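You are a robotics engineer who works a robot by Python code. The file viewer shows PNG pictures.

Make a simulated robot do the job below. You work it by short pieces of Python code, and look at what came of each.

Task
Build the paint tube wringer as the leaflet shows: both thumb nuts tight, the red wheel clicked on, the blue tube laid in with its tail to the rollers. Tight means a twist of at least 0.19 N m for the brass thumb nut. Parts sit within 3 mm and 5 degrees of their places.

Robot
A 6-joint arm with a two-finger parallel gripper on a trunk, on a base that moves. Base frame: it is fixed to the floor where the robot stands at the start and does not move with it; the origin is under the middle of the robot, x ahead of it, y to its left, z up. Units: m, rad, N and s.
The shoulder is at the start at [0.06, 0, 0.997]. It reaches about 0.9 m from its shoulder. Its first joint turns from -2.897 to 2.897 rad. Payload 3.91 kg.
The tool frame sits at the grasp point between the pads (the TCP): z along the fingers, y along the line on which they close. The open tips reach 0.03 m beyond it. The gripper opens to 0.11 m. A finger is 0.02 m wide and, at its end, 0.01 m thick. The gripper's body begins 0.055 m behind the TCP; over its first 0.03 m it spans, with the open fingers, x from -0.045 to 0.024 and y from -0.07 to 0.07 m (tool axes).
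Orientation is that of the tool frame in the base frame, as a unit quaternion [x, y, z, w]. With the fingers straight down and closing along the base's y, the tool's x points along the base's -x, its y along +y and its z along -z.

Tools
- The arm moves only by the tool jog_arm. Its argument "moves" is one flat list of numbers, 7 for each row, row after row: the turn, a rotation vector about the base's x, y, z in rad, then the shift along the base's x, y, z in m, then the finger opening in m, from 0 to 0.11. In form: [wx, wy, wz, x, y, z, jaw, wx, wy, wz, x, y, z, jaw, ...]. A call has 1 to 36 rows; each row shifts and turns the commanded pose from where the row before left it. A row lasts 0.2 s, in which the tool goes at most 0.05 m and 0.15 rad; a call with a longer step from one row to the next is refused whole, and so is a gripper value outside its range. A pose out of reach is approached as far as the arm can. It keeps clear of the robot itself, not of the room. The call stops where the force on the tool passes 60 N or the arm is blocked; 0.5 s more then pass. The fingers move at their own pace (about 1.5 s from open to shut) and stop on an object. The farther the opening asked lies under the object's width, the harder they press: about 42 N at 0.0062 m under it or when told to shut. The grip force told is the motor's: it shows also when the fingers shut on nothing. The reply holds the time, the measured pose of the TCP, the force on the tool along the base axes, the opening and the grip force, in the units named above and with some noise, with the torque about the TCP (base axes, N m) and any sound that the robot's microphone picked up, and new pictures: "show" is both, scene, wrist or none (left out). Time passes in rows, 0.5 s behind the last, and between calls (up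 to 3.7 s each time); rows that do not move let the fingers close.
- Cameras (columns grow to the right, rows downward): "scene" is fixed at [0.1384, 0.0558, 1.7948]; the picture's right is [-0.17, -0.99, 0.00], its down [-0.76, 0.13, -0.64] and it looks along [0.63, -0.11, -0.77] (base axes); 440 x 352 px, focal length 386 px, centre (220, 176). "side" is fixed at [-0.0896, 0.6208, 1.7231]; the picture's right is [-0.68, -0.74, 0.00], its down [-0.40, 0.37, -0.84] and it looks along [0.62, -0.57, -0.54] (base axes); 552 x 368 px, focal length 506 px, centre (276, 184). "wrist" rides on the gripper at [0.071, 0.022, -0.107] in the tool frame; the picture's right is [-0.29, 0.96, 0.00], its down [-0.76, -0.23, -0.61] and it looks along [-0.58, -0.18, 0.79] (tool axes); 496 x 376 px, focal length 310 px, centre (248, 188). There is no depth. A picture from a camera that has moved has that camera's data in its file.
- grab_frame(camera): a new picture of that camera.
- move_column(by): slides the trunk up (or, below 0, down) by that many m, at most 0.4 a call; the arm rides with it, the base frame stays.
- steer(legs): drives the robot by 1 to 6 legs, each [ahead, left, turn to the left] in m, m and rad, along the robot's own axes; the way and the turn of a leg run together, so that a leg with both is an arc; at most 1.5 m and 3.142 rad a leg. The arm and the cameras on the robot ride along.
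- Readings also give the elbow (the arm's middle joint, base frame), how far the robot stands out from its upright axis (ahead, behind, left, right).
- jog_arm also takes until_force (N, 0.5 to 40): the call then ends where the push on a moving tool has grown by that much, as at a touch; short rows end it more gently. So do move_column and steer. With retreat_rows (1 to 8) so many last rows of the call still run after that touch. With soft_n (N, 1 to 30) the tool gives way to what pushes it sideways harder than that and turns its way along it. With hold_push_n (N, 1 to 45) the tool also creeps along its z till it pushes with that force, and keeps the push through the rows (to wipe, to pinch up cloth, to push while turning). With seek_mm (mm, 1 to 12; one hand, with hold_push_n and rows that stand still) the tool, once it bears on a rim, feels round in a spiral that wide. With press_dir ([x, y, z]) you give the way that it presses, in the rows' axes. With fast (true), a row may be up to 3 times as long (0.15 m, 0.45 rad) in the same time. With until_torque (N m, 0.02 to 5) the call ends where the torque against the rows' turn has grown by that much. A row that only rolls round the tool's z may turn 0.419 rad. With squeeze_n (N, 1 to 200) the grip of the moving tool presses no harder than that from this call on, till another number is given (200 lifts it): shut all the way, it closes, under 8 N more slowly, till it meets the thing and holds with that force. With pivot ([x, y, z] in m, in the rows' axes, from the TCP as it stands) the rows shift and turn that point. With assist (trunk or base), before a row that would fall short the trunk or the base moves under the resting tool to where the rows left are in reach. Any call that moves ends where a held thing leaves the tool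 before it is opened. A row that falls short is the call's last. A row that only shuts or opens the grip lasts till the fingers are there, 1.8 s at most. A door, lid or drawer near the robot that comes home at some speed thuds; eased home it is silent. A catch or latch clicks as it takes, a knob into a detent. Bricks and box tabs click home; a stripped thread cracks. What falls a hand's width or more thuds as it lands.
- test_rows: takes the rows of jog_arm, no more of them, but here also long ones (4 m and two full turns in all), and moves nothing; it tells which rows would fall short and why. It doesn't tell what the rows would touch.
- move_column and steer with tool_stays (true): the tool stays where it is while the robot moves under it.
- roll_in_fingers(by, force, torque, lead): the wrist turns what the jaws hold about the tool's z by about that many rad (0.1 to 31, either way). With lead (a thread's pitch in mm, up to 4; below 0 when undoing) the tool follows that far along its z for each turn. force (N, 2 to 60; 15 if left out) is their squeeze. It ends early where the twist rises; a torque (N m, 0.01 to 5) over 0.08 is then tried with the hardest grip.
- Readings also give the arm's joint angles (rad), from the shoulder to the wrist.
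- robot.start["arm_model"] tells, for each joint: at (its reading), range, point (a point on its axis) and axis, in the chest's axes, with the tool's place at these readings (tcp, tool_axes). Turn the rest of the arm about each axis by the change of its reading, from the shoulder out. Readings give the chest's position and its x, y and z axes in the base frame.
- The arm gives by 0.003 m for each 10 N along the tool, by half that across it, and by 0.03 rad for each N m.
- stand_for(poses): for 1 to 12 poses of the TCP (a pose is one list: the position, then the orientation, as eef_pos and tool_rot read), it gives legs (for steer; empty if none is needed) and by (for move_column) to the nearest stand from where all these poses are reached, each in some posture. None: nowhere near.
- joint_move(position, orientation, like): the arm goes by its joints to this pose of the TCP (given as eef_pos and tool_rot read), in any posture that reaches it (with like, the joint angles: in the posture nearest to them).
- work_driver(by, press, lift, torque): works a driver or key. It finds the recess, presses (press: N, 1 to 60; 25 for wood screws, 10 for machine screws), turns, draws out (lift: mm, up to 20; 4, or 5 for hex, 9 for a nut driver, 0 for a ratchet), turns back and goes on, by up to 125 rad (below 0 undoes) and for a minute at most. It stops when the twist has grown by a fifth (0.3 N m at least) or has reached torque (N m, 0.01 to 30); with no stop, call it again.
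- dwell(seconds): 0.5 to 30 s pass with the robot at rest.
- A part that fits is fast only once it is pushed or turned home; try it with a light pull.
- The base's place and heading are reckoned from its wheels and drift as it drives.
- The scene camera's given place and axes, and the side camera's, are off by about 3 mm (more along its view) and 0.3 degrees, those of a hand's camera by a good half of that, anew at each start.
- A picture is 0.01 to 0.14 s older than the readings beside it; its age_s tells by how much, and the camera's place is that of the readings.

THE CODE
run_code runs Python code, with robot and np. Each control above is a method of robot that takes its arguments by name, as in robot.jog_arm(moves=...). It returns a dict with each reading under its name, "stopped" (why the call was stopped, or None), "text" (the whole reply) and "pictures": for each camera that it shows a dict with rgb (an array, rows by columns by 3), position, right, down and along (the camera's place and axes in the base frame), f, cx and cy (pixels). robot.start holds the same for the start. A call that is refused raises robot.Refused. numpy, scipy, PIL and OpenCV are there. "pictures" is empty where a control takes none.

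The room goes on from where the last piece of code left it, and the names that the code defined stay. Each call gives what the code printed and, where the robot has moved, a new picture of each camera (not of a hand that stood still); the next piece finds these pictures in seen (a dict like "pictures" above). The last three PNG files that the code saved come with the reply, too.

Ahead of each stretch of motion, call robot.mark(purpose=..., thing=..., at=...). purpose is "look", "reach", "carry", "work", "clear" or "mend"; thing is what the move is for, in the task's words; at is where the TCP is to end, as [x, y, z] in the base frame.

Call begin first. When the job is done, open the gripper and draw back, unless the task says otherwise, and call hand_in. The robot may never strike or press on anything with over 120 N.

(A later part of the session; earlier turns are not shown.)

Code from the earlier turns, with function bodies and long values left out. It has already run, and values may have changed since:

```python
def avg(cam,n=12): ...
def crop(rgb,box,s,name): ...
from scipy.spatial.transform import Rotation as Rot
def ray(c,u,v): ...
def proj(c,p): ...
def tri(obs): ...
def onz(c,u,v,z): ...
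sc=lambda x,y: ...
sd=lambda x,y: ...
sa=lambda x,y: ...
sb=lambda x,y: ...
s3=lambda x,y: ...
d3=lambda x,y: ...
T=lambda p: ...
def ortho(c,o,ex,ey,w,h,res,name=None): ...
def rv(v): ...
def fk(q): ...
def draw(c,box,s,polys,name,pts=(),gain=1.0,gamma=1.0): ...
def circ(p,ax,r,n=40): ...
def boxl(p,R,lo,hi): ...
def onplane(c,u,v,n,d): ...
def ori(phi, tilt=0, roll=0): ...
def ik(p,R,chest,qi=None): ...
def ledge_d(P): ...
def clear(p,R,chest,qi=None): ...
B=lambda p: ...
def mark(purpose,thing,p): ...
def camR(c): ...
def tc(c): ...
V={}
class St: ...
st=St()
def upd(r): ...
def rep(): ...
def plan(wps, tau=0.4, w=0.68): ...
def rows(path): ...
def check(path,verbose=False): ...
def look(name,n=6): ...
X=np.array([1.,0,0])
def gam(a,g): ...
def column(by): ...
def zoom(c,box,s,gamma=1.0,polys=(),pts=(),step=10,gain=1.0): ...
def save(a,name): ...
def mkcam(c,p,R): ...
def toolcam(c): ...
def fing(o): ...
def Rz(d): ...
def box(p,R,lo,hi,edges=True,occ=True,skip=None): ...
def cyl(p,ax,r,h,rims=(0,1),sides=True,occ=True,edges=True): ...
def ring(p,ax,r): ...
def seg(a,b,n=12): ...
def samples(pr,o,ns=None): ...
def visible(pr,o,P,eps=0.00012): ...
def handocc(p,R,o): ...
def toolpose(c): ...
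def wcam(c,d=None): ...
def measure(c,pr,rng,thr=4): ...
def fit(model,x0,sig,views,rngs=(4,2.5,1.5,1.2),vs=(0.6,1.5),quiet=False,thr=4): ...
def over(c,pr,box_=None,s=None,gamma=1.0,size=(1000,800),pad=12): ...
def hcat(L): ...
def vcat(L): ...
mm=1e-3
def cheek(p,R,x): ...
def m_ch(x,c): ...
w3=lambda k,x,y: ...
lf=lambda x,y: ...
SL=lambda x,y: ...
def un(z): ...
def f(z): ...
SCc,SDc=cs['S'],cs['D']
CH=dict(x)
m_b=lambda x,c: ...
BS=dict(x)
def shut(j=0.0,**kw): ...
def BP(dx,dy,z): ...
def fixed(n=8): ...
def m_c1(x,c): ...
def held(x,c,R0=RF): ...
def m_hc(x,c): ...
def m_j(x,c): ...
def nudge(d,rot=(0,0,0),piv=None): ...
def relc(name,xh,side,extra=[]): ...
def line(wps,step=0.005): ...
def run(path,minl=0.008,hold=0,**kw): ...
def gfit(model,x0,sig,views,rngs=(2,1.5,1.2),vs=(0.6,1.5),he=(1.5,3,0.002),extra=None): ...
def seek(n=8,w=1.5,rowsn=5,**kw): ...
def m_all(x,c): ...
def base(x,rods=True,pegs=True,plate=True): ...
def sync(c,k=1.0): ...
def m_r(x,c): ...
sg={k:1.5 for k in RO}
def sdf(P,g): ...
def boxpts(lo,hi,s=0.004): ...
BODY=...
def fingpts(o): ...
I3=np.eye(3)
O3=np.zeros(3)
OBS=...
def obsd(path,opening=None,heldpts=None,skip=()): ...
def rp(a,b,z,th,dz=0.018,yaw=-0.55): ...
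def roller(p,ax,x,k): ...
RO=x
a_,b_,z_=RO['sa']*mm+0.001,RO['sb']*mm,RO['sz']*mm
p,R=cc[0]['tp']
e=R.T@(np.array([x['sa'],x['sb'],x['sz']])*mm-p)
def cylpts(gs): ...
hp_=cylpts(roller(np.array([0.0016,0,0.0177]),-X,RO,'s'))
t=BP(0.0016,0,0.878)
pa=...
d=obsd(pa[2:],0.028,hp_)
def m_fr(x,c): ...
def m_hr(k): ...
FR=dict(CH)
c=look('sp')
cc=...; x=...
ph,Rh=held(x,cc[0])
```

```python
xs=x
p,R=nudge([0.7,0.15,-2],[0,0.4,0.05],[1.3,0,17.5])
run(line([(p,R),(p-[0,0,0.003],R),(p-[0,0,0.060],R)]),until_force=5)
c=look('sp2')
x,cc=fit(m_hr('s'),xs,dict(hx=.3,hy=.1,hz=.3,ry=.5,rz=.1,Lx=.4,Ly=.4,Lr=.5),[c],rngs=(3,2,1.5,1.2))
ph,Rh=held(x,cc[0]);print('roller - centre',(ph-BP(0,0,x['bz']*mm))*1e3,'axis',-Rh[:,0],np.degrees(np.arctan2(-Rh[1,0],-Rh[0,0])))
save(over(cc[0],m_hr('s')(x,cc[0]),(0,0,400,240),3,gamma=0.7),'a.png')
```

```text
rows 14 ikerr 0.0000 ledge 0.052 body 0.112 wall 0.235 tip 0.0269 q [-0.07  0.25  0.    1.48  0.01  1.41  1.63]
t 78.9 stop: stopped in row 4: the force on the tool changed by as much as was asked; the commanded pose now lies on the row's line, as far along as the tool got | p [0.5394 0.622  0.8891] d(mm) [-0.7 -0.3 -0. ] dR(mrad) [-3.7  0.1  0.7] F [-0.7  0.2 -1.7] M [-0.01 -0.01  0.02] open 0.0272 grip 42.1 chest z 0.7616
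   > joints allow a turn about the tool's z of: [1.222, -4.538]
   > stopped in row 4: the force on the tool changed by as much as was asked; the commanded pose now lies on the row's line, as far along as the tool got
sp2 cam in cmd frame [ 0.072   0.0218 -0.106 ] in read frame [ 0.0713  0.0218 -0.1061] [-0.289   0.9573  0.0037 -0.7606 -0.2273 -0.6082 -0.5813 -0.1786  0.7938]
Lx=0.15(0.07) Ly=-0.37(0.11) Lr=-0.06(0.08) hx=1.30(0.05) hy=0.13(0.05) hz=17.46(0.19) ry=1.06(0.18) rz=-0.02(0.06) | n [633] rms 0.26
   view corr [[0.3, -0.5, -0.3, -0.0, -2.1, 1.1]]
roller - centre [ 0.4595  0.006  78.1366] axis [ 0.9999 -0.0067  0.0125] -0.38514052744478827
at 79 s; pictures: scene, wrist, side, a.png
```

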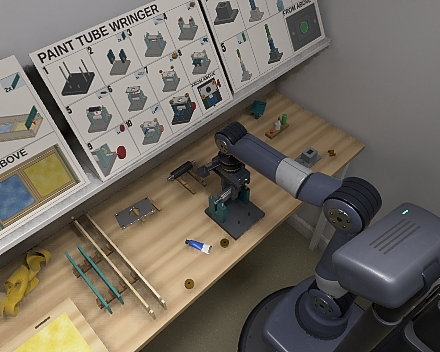

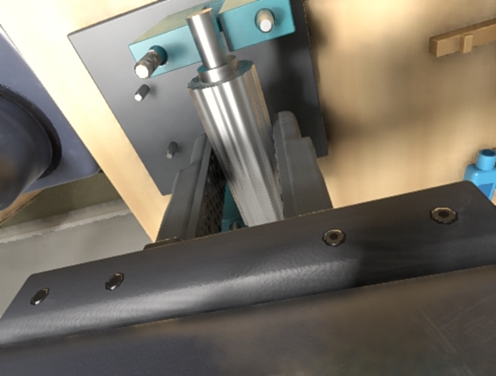

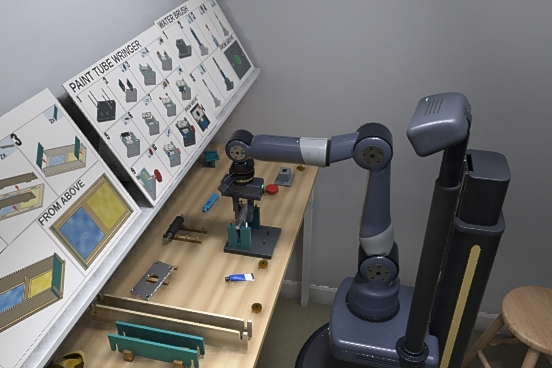

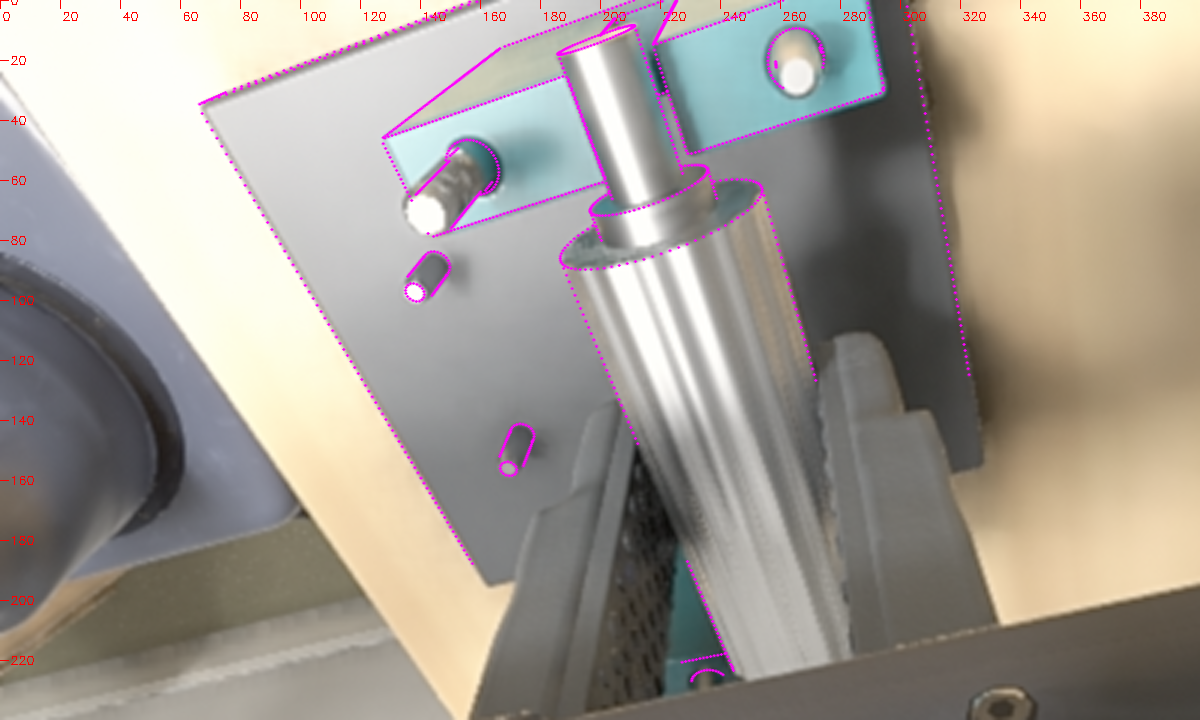

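```python
x2,cc2=fit(m_hr('s'),x,dict(hx=.3,hy=.1,hz=.5,ry=.5,rz=.1,Lx=.4,Ly=.4,Lr=.5,t=.5,sw=.3,cl=.3,cr=.2,jr=.2,sjl=.3),[V['sp2'],V['sp']],rngs=(1.5,1.2,1))
ph,Rh=held(x2,cc2[0]);print((ph-BP(0,0,x['bz']*mm))*1e3,'left gap',(ph-BP(0,0,0))[0]*1e3-x2['sL']/2-x2['cl']-(-x2['rs']/2+x2['Lx']+7))
save(vcat([over(cc2[0],m_hr('s')(x2,cc2[0]),(120,0,300,95),8,gamma=0.8),zoom(cc2[0],(120,25,300,95),8,0.8)]),'a.png')
A_=V['sp']['rgb'];B_=V['sp2']['rgb']
save(hcat([zoom(V['sp'],(180,0,240,100),10),zoom(V['sp2'],(180,0,240,100),10)]),'b.png')
```

```text
t=13.68(0.04) sw=11.45(0.08) sjl=21.90(0.06) jr=5.00(0.03) cl=4.25(0.05) cr=7.87(0.06) Lx=0.33(0.05) Ly=-0.33(0.08) Lr=0.19(0.06) hx=1.26(0.07) hy=0.14(0.05) hz=17.52(0.21) ry=1.00(0.16) rz=-0.04(0.05) | n [623, 619] rms 0.21
   view corr [[0.3, -0.5, -0.3, 0.1, -2.5, 1.0], [-0.1, 0.0, -0.4, 0.1, -0.9, 0.2]]
[ 0.4958  0.018  78.1292] left gap 0.8356349789678958
at 79 s; pictures: a.png, b.png
```

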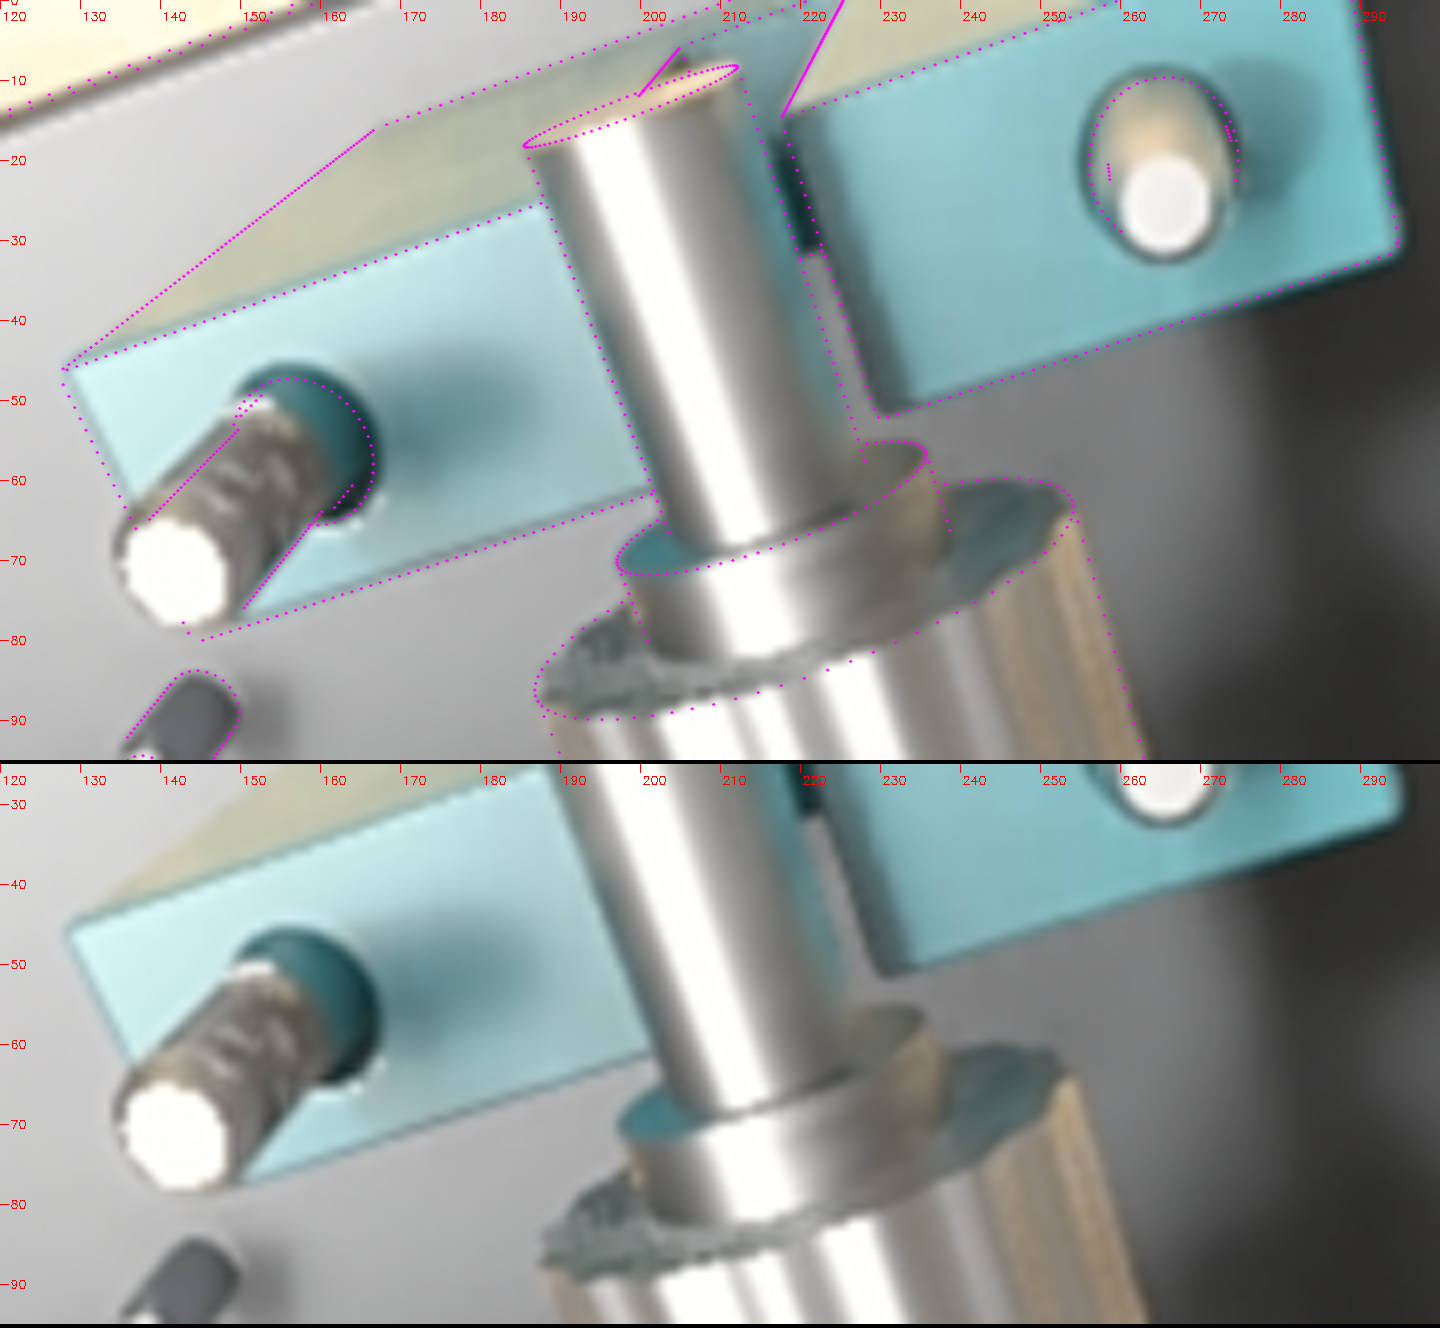

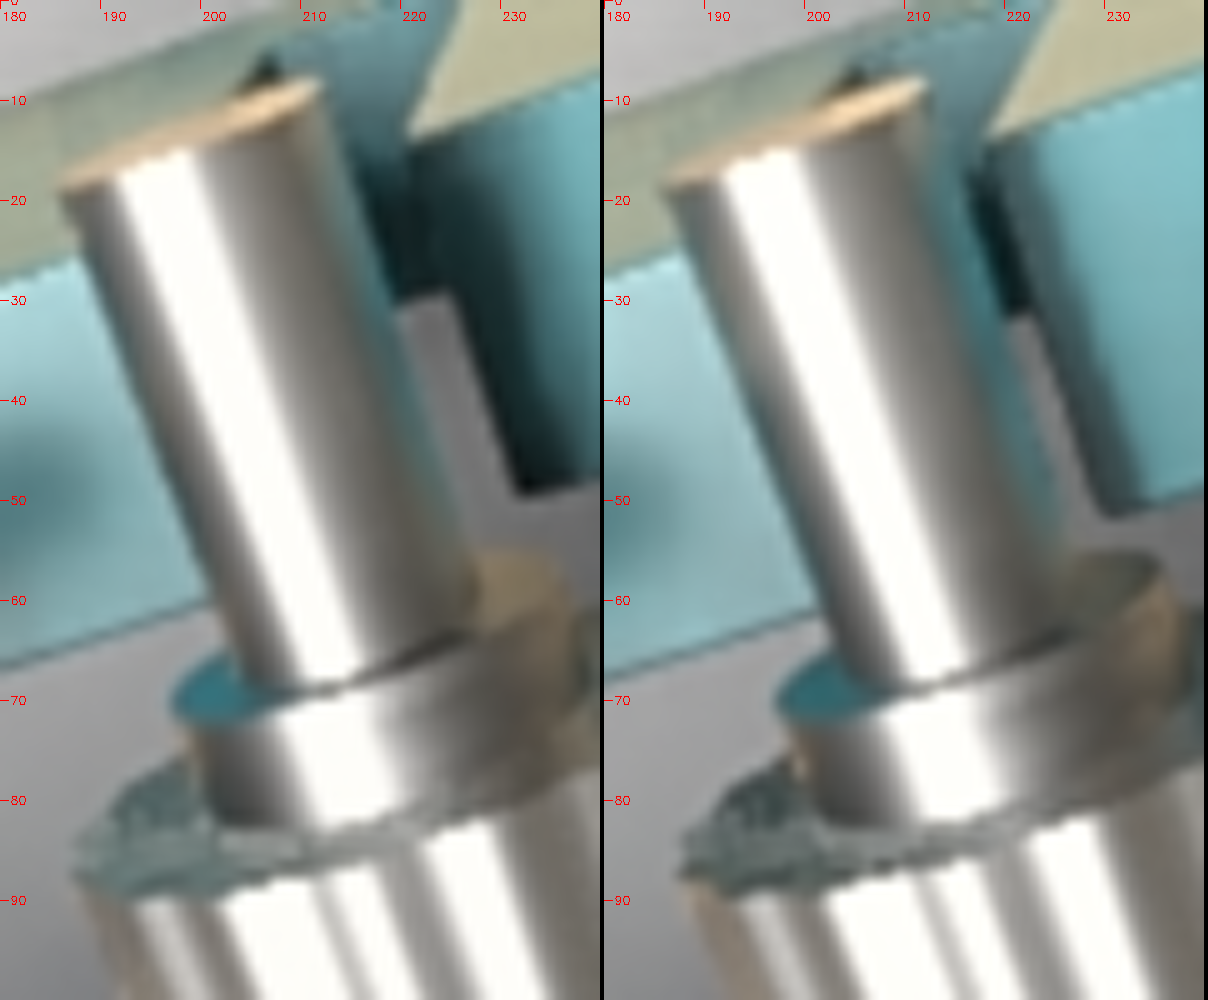

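```python
xs=x2
def relr(name,k,xs):
    c=look(name)
    x,cc=fit(m_hr(k),xs,dict(hx=.3,hy=.1,hz=.3,ry=.5,rz=.1,Lx=.4,Ly=.4,Lr=.5),[c],rngs=(3,2,1.5,1.2))
    ph,Rh=held(x,cc[0]);e=(ph-BP(0,0,x['bz']*mm))*1e3
    print('roller - centre',e,'axis',-Rh[:,0],np.degrees(np.arctan2(-Rh[1,0],-Rh[0,0])),'left gap',e[0]-x[k+'L']/2-x['cl']-(-x['rs']/2+x['Lx']+7))
    save(over(cc[0],m_hr(k)(x,cc[0]),(0,0,400,240),3,gamma=0.7),'a.png');return x,cc
p,R=nudge([-0.6,-0.1,0.3])
run(line([(p,R),(p-[0,0,0.002],R),(p-[0,0,0.056],R)]),until_force=5)
x,cc=relr('sp3','s',xs)
```

```text
rows 13 ikerr 0.0000 ledge 0.053 body 0.111 wall 0.236 tip 0.0263 q [-0.07  0.25  0.    1.48  0.01  1.41  1.63]
t 82.3 stop: stopped in row 13: the force on the tool changed by as much as was asked; the commanded pose now lies on the row's line, as far along as the tool got | p [0.5378 0.6204 0.8374] d(mm) [-1.7 -1.8 -0. ] dR(mrad) [-1.  -0.7  0.7] F [-0.4  0.1 -1.1] M [0.02 0.03 0.01] open 0.0272 grip 42.1 chest z 0.7616
   > joints allow a turn about the tool's z of: [1.222, -4.538]
   > stopped in row 13: the force on the tool changed by as much as was asked; the commanded pose now lies on the row's line, as far along as the tool got
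sp3 cam in cmd frame [ 0.0712  0.0199 -0.1057] in read frame [ 0.0695  0.0216 -0.1058] [-0.2887  0.9575  0.0027 -0.7617 -0.228  -0.6065 -0.5802 -0.1772  0.7951]
Lx=0.05(0.06) Ly=-0.89(0.08) Lr=0.11(0.05) hx=1.24(0.06) hy=0.15(0.06) hz=17.50(0.21) ry=1.20(0.27) rz=-0.04(0.07) | n [710] rms 0.26
   view corr [[0.2, -0.0, -0.1, 1.2, -2.0, -0.1]]
roller - centre [-0.3228 -1.1284 26.3412] axis [ 0.9999 -0.0082  0.0144] -0.4686169975492577 left gap 0.2918975192762119
at 82 s; pictures: scene, wrist, side, a.png
```

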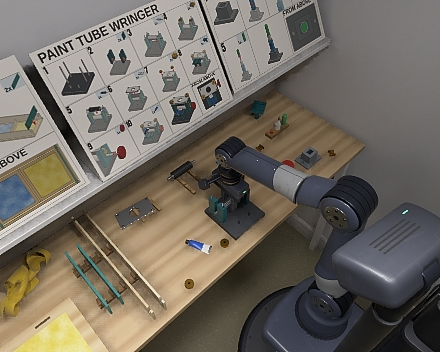

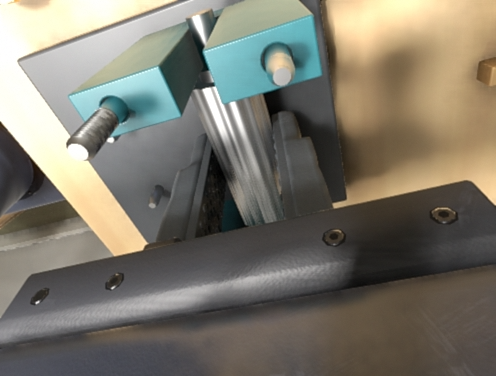

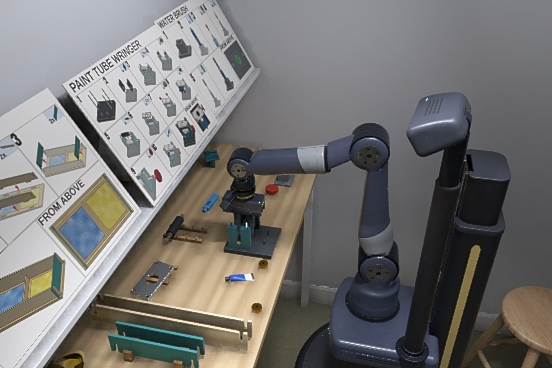

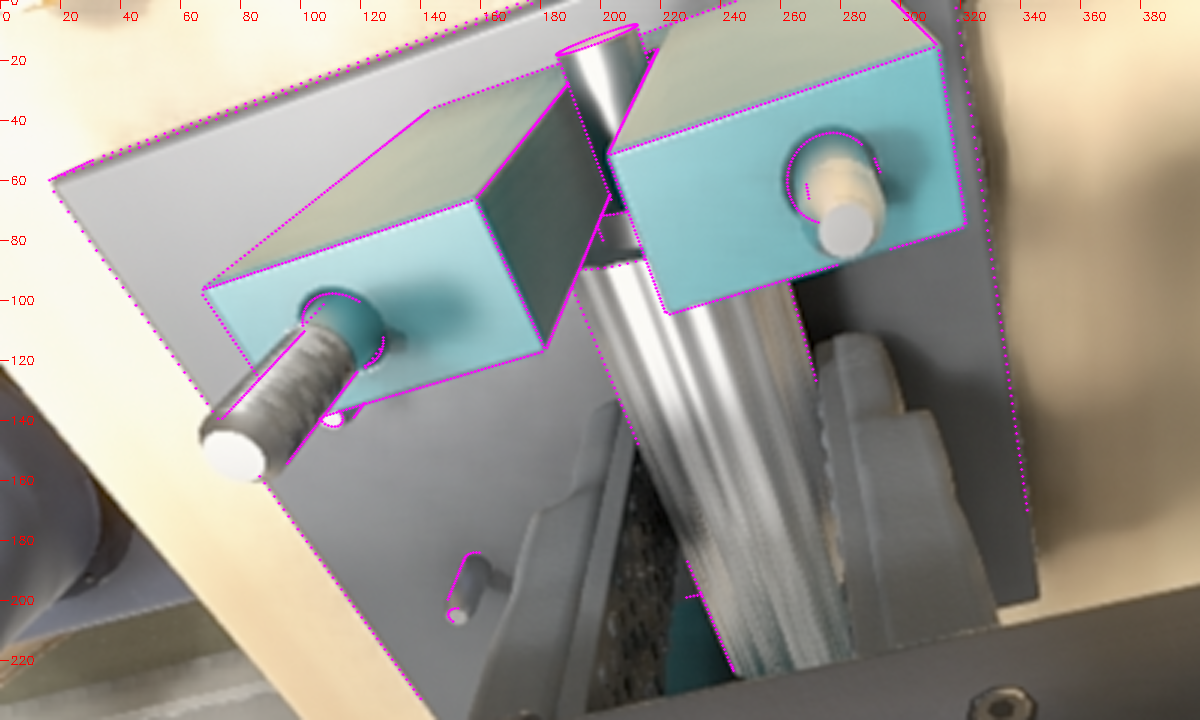

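```python
FR.update({k:x[k] for k in FR});FR.update(hr=3.7,t=13.7,jr=5)
OBS['steel']=roller(BP(-0.0003,-0.0007,BS['bz']*mm+0.026),Rz(BS['byaw'])[:,0],RO,'s')
w1=wcam(V['w1'])
b1=tri([(w1,783.5/3,390/3),(SCc,100+720/4.5,90+261/4.5),(SDc,120+637/5.5,135+281/5.5)]);b2=tri([(w1,332/3,130/3),(SCc,100+1043/4.5,90+283/4.5),(SDc,120+995/5.5,135+182/5.5)]);print(b1,b2)
sync(cc[0],0.6)
mark('clear','steel roller',st.cp+[0,0,0.09])
shut(0.044)
g=np.r_[b1[0][:2],0.816];RB=ori(-90,-28);pB=g+[0,-0.028,0.035]
pa=plan([(st.cp+[0,0,0.105],None,None,0.12),([0.66,0.64,0.935],ori(-135,-15),None,0.18),(pB,RB,None,0.15)])
d=obsd(pa);assert d>0.004
mark('reach','brass spacer block',g)
run(pa,minl=0.012)
c=look('b1a')
save(zoom(wcam(c),(190,60,300,170),10,0.7),'a.png')
save(hcat([zoom(w1,(90,22,130,62),14,0.7),zoom(w1,(240,110,280,150),14,0.7)]),'b.png')
```

```text
(array([0.8014, 0.7284, 0.7876]), [array([-0.03,  0.85]), array([-0.14,  0.24]), array([ 0.38, -0.  ])]) (array([0.9636, 0.5346, 0.7904]), [array([-0.11,  0.69]), array([-0.25,  0.29]), array([ 0.31, -0.16])])
sync [-0.7952 -1.3161 -0.3861] [-0.3055 -0.4429  1.2027]
t 83.0 stop: None | p [0.5393 0.6224 0.8357] d(mm) [ 0.2  0.9 -1.5] dR(mrad) [-3.5  0.4  0. ] F [ 0.5 -0.3 -0.5] M [-0.02 -0.01 -0.01] open 0.0438 grip 0.1 chest z 0.7617
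   > mean force: [0.15, 0.27, -0.84]
   > joints allow a turn about the tool's z of: [1.222, -4.538]
{'body-base': (12.1, 0), 'fing-steel': (8.0, 0)}
rows 19 ikerr 0.0000 ledge 0.043 body 0.111 wall 0.214 tip 0.0361 q [ 0.56  0.39  0.    1.32  0.3   1.03 -0.68]
t 87.1 stop: None | p [0.8016 0.7008 0.8492] d(mm) [ 0.2  0.3 -1.8] dR(mrad) [ 4.   2.2 -2.8] F [ 0.2 -0.5  0.8] M [ 0.02 -0.    0.02] open 0.0438 grip 0.0 chest z 0.7617
   > joints allow a turn about the tool's z of: [3.665, -2.269]
b1a cam in cmd frame [ 0.0733  0.0221 -0.1045] in read frame [ 0.0724  0.0221 -0.1065] [-0.2916  0.9566 -0.0005 -0.7561 -0.2307 -0.6124 -0.5859 -0.1781  0.7906]
at 87 s; pictures: scene, wrist, side, a.png, b.png
```

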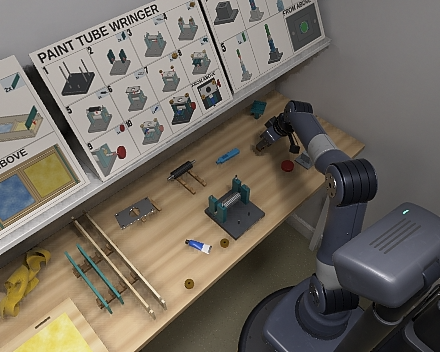

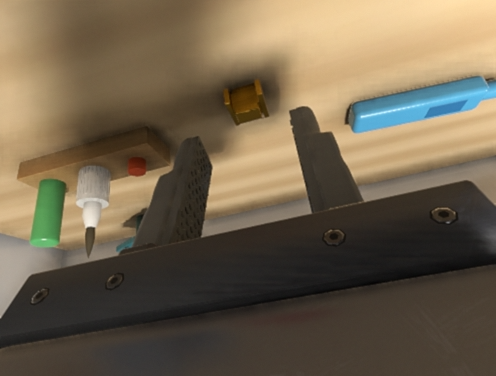

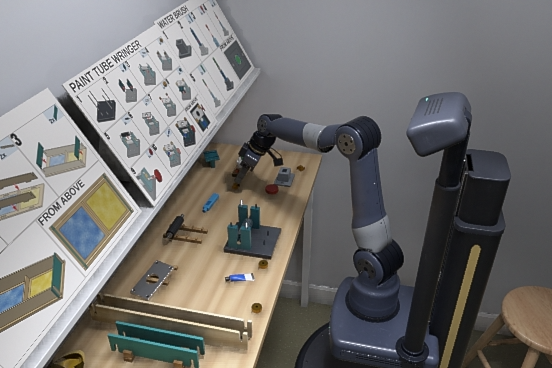

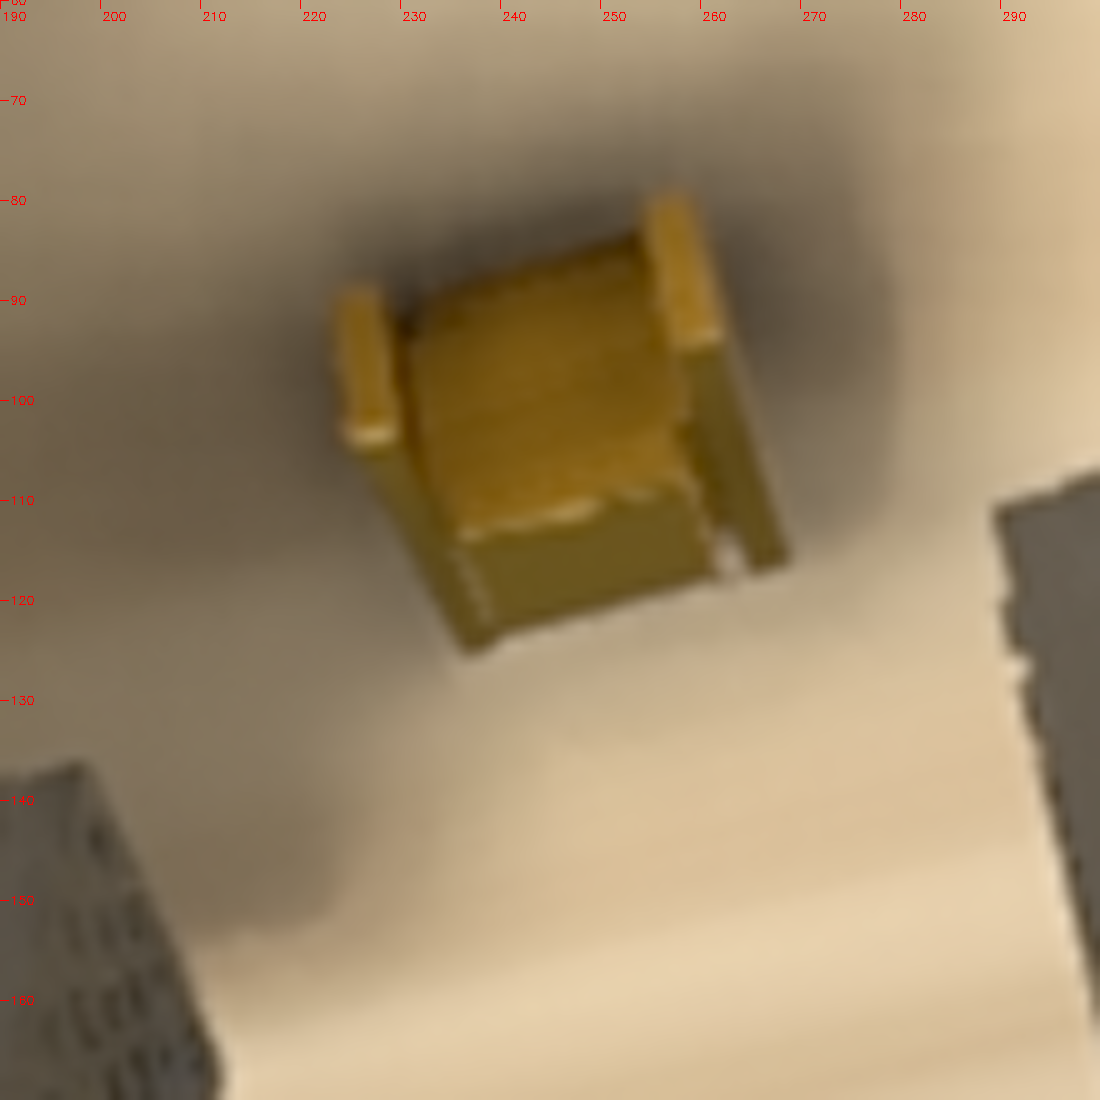

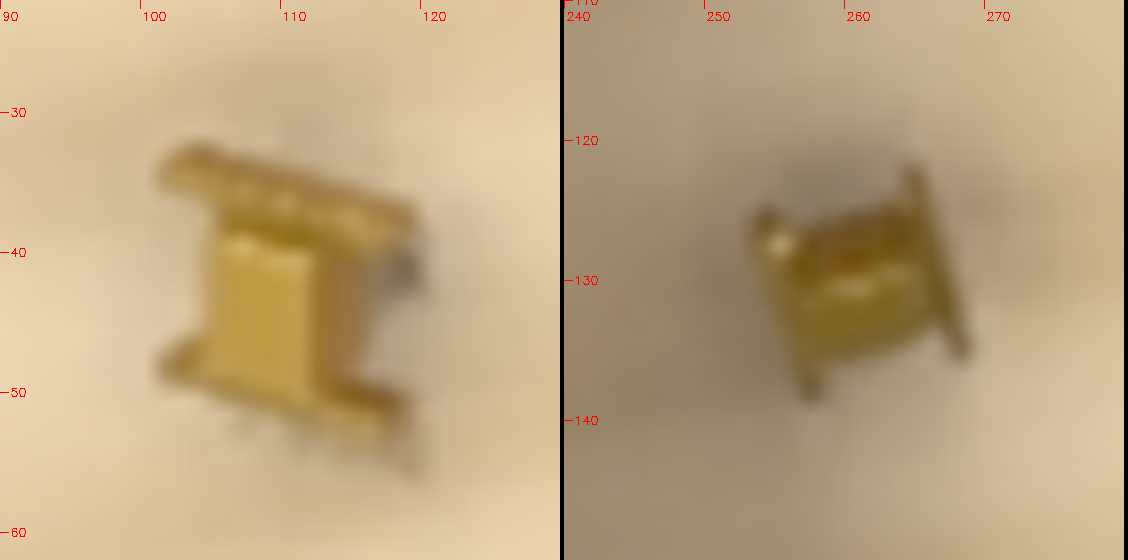

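```python
def block(p,R,x):
    l,w,h,ft,fw,fh,fz=[x[k]*mm for k in('wl','ww','wh','ft','fw','fh','fz')]
    return [box(p,R,[-l/2,-w/2,0],[l/2,w/2,h]),box(p,R,[l/2,-fw/2,h/2+fz-fh/2],[l/2+ft,fw/2,h/2+fz+fh/2]),box(p,R,[-l/2-ft,-fw/2,h/2+fz-fh/2],[-l/2,fw/2,h/2+fz+fh/2])]
def m_bl(x,c): return block(np.array([x['a'],x['b'],x['z']])*mm,Rz(x['yaw']),x)
BL1=dict(a=801,b=728.5,z=777.5,yaw=0,wl=15.4,ww=10.4,wh=19,ft=3,fw=24,fh=11,fz=0)
sgB=dict(a=2,b=2,z=1.5,yaw=3,wl=1,ww=.5,wh=1,ft=.5,fw=1,fh=1,fz=.5)
x,cc=fit(m_bl,BL1,sgB,[V['b1a'],V['w1']],rngs=(3,2,1.5,1.2,1),thr=3);BL1=x
save(hcat([over(c,m_bl(x,c),size=(740,740),gamma=0.7,pad=6) for c in cc]),'a.png')
```

```text
a=800.66(0.50) b=728.80(0.96) z=776.69(1.05) yaw=-0.47(0.36) wl=15.56(0.17) ww=9.68(0.29) wh=18.60(0.33) ft=2.75(0.09) fw=21.46(0.40) fh=10.67(0.44) fz=0.09(0.24) | n [166, 61] rms 0.19
   view corr [[0.1, -0.2, 0.1, 0.2, 0.1, -0.0], [-0.1, 0.2, 0.1, 0.4, 0.3, 0.2]]
at 87 s; pictures: a.png
```

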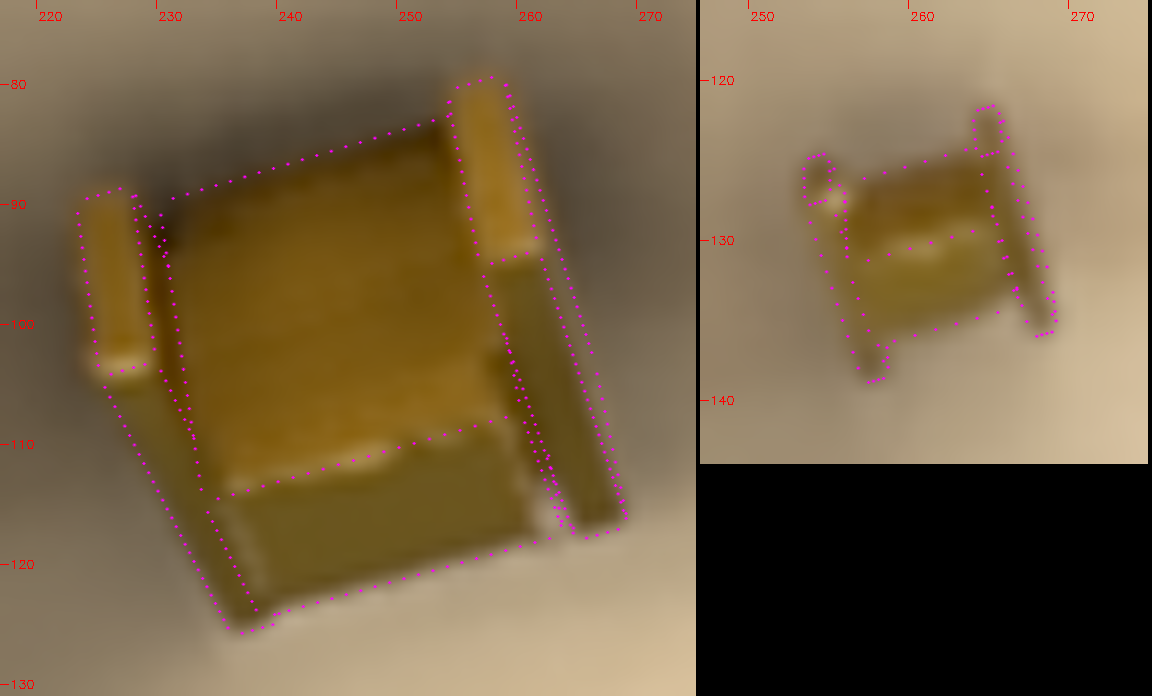

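```python
sync(cc[0],0.6)
g=np.array([x['a'],x['b'],815.2])*mm;ph1=-90+x['yaw']
pa=plan([(g+[0,-0.012,0.007],ori(ph1,-16),0.034,0.08),(g+[0,-0.003,0.002],ori(ph1,-5),None,0.05),(g,ori(ph1),None,0.04)],w=0.5)
d=obsd(pa);assert d>0.004
run(pa,minl=0.012)
c=look('b1g')
x,cc=fit(m_bl,BL1,sgB,[c,V['b1a'],V['w1']],rngs=(4,2,1.5,1.2,1),thr=3);BL1=x
p,R=cc[0]['tp'];e=R.T@(np.array([x['a'],x['b'],x['z']])*mm-p);print('block in tool',e,Rot.from_matrix(R@ori(-90+x['yaw']).T).as_rotvec())
save(hcat([over(c,m_bl(x,c),size=(740,740),gamma=0.7,pad=25) for c in cc[:2]]),'a.png')
```

```text
sync [-0.4072 -0.5012 -1.7789] [ 4.2801  0.9663 -2.2067]
{}
rows 7 ikerr 0.0000 ledge 0.029 body 0.092 wall 0.154 tip 0.0082 q [ 0.43  0.71  0.    0.89  0.    1.55 -0.44]
t 88.9 stop: None | p [0.8007 0.7291 0.815 ] d(mm) [ 0.1  0.3 -0.2] dR(mrad) [-1.2 -3.8  1.4] F [-0.1 -0.8 -0.5] M [0.01 0.   0.01] open 0.0354 grip 0.0 chest z 0.7605
   > joints allow a turn about the tool's z of: [3.316, -2.443]
b1g cam in cmd frame [ 0.071   0.0213 -0.1063] in read frame [ 0.0714  0.021  -0.1065] [-0.2899  0.957   0.0011 -0.7592 -0.2292 -0.6091 -0.5827 -0.1774  0.7931]
a=800.57(0.40) b=727.76(0.75) z=777.45(0.98) yaw=-0.28(0.25) wl=15.52(0.15) ww=9.26(0.14) wh=18.87(0.27) ft=2.83(0.07) fw=21.09(0.26) fh=10.97(0.37) fz=0.02(0.22) | n [202, 163, 60] rms 0.17
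   view corr [[-0.1, 0.7, -0.5, 0.2, -0.2, -0.2], [0.2, -0.5, 0.4, 0.0, -0.1, 0.1], [-0.1, -0.1, -0.0, -0.2, 0.2, 0.1]]
block in tool [ 0.002  -0.0001  0.0373] [-0.0005 -0.0028 -0.0025]
at 89 s; pictures: scene, wrist, side, a.png
```

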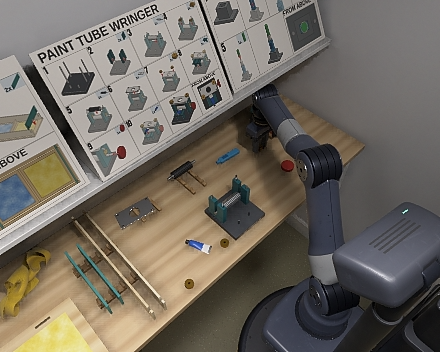

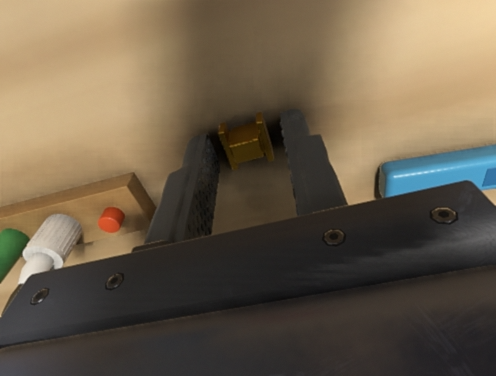

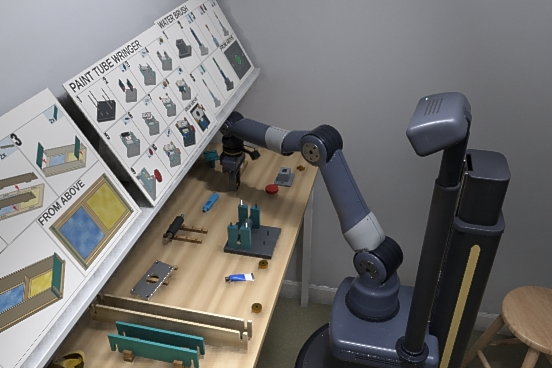

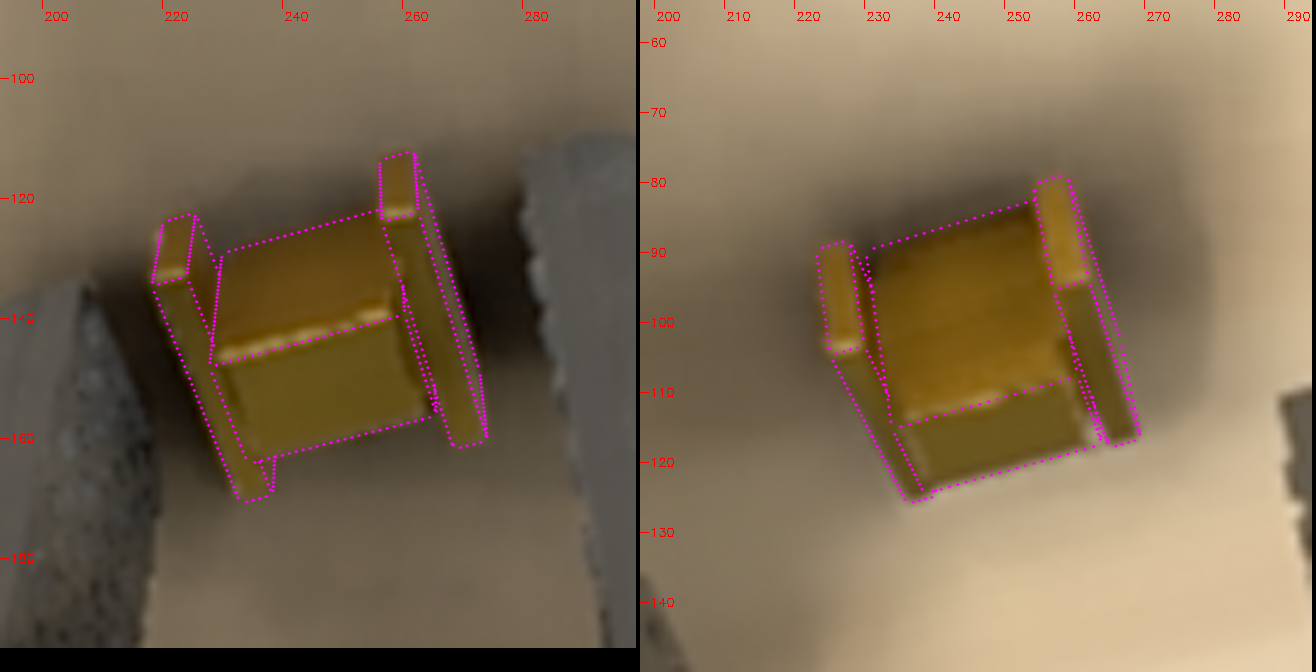

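```python
sync(cc[0],0.5)
shut(0.0)
assert 0.018<st.r['opening']<0.024
Rq=ori(-90+BS['byaw']);t=BP(0.0498,0.0015,0.906)
hp_=boxpts([-.009,-.011,.018],[.013,.011,.0373])
pa=plan([(st.cp+[0,-0.003,0.01],ori(-90,-3),None,0.05),([0.76,0.68,0.865],ori(-90,-12),None,0.15),(t+[0.06,0.003,0.007],Rq,None,0.17),(t+[0.008,0,0.005],Rq,None,0.1),(t,Rq,None,0.04)])
d=obsd(pa,0.021,hp_);assert d>0.002
mark('carry','brass spacer block',BP(0.0498,0.0015,0.863))
run(pa,minl=0.012,hold=1)
RBk=np.array([[0,-1,0],[-1,0,0],[0,0,-1.]])
def m_hb(x,c): return block(*held(x,c,RBk),x)+m_fr(x,c)+[dict(g,edges=False) for g in OBS['steel']]
def relb(name,x0,side,first=False):
    c=look(name);k='R' if side>0 else 'L'
    x,cc=fit(m_hb,x0,dict(hx=.5,hy=.3,hz=.5,rx=1,ry=.3,rz=.3,Lx=.4,Ly=.5,Lr=.7,Rx=.4,Ry=.5,Rr=.9),[c],rngs=(3,2,1.5,1.2),thr=3)
    ph,Rh=held(x,cc[0],RBk);e=(ph-BP(side*x['rs']/2*mm+x[k+'x']*mm,x[k+'y']*mm,x['bz']*mm))*1e3;er=np.degrees(Rot.from_matrix(Rh@Rz(x['byaw']+x[k+'r']).T).as_rotvec())
    print('block - slot',e,'rot',er)
    save(over(cc[0],m_hb(x,cc[0]),(140,20,360,235),5,gamma=0.7),'a.png');return x,cc,e,er
xb=dict(FR,hx=2,hy=0,hz=37.3,rx=0,ry=0,rz=0,**{k:BL1[k] for k in('wl','ww','wh','ft','fw','fh','fz')})
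xb,cc,e,er=relb('b1p',xb,1)
```

```text
sync [-0.3131  0.934  -0.4322] [-0.5299 -2.7741  0.8134]
t 89.7 stop: None | p [0.8019 0.729  0.8162] d(mm) [ 1.4 -0.2  1.2] dR(mrad) [-0.9 -2.4  0.9] F [ 0.9  0.6 -0.2] M [ 0.01  0.01 -0.01] open 0.0202 grip 42.4 chest z 0.7605
   > mean force: [-0.3, -0.02, 0.06]
   > joints allow a turn about the tool's z of: [3.316, -2.443]
{'fing-base': (7.1, 10), 'fing-cheeks': (11.2, 13), 'held-base': (7.8, 13), 'held-cheeks': (3.4, 13)}
rows 14 ikerr 0.0000 ledge 0.011 body 0.095 wall 0.155 tip 0.0101 q [ 0.05  0.22  0.    1.29 -0.    1.63 -0.05]
Traceback (most recent call last):
  File "code50", line 10, in <module>
    run(pa,minl=0.012,hold=1)
    ~~~^^^^^^^^^^^^^^^^^^^^^^
  File "code30", line 3, in run
    o=check(path);assert o[:,0].max()<0.002 and o[:,1].min()>minl and o[:,3].min()>0.005,'unsafe'
                         ^^^^^^^^^^^^^^^^^^^^^^^^^^^^^^^^^^^^^^^^^^^^^^^^^^^^^^^^^^^^^^^
AssertionError: unsafe
at 90 s; pictures: scene, wrist, side
```

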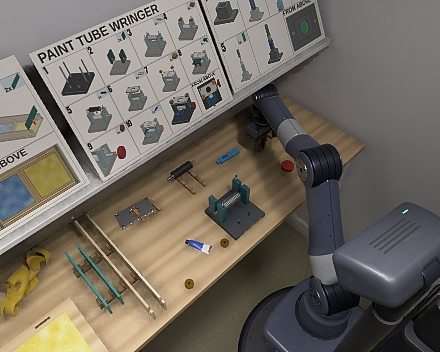

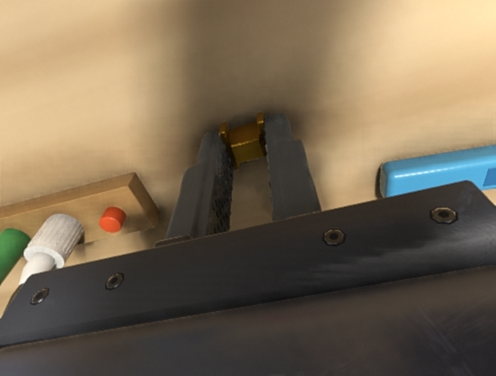

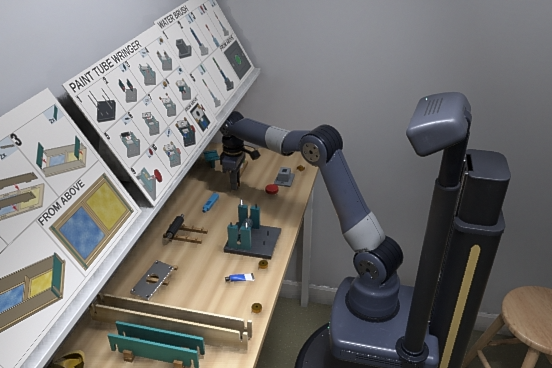

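```python
pa=plan([(st.cp+[0,-0.003,0.007],ori(-90,-2),None,0.05),([0.765,0.665,0.84],ori(-90,-8),None,0.15),(t+[0.06,0.003,0.007],Rq,None,0.17),(t+[0.008,0,0.005],Rq,None,0.1),(t,Rq,None,0.04)])
d=obsd(pa,0.021,hp_);assert d>0.002
run(pa,minl=0.012,hold=1)
RBk=np.array([[0,-1,0],[-1,0,0],[0,0,-1.]])
def m_hb(x,c): return block(*held(x,c,RBk),x)+m_fr(x,c)+[dict(g,edges=False) for g in OBS['steel']]
def relb(name,x0,side,first=False):
    c=look(name);k='R' if side>0 else 'L'
    x,cc=fit(m_hb,x0,dict(hx=.5,hy=.3,hz=.5,rx=1,ry=.3,rz=.3,Lx=.4,Ly=.5,Lr=.7,Rx=.4,Ry=.5,Rr=.9),[c],rngs=(3,2,1.5,1.2),thr=3)
    ph,Rh=held(x,cc[0],RBk);e=(ph-BP(side*x['rs']/2*mm+x[k+'x']*mm,x[k+'y']*mm,x['bz']*mm))*1e3;er=np.degrees(Rot.from_matrix(Rh@Rz(x['byaw']+x[k+'r']).T).as_rotvec())
    print('block - slot',e,'rot',er)
    save(over(cc[0],m_hb(x,cc[0]),(140,20,360,235),5,gamma=0.7),'a.png');return x,cc,e,er
xb=dict(FR,hx=2,hy=0,hz=37.3,rx=0,ry=0,rz=0,**{k:BL1[k] for k in('wl','ww','wh','ft','fw','fh','fz')})
xb,cc,e,er=relb('b1p',xb,1)
```

```text
{'fing-base': (7.1, 10), 'fing-cheeks': (11.2, 13), 'held-base': (7.8, 13), 'held-cheeks': (3.4, 13)}
rows 14 ikerr 0.0000 ledge 0.020 body 0.095 wall 0.155 tip 0.0100 q [ 0.05  0.22  0.    1.29 -0.    1.63 -0.05]
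t 92.8 stop: None | p [0.5876 0.6235 0.9082] d(mm) [0.1 0.3 2.2] dR(mrad) [0. 0. 0.] F [-0.5 -0.  -1. ] M [ 0.02 -0.02  0.01] open 0.0202 grip 42.3 chest z 0.7605
   > joints allow a turn about the tool's z of: [2.967, -2.793]
b1p cam in cmd frame [ 0.0709  0.022  -0.1085] in read frame [ 0.0712  0.0221 -0.1063] [-0.2893  0.9573 -0.0005 -0.7592 -0.2297 -0.6091 -0.5831 -0.1758  0.7931]
Lx=0.09(0.11) Ly=-0.79(0.10) Lr=0.25(0.11) Rx=0.35(0.09) Ry=-0.59(0.11) Rr=-0.90(0.14) hx=2.13(0.21) hy=0.07(0.10) hz=37.47(0.33) rx=-1.26(0.46) ry=0.01(0.26) rz=-0.05(0.22) | n [692] rms 0.22
   view corr [[0.5, 0.1, 0.1, -0.9, -0.9, 0.1]]
block - slot [-0.6353  0.3743 77.7637] rot [-1.3079 -0.019   0.8877]
at 93 s; pictures: scene, wrist, side, a.png
```

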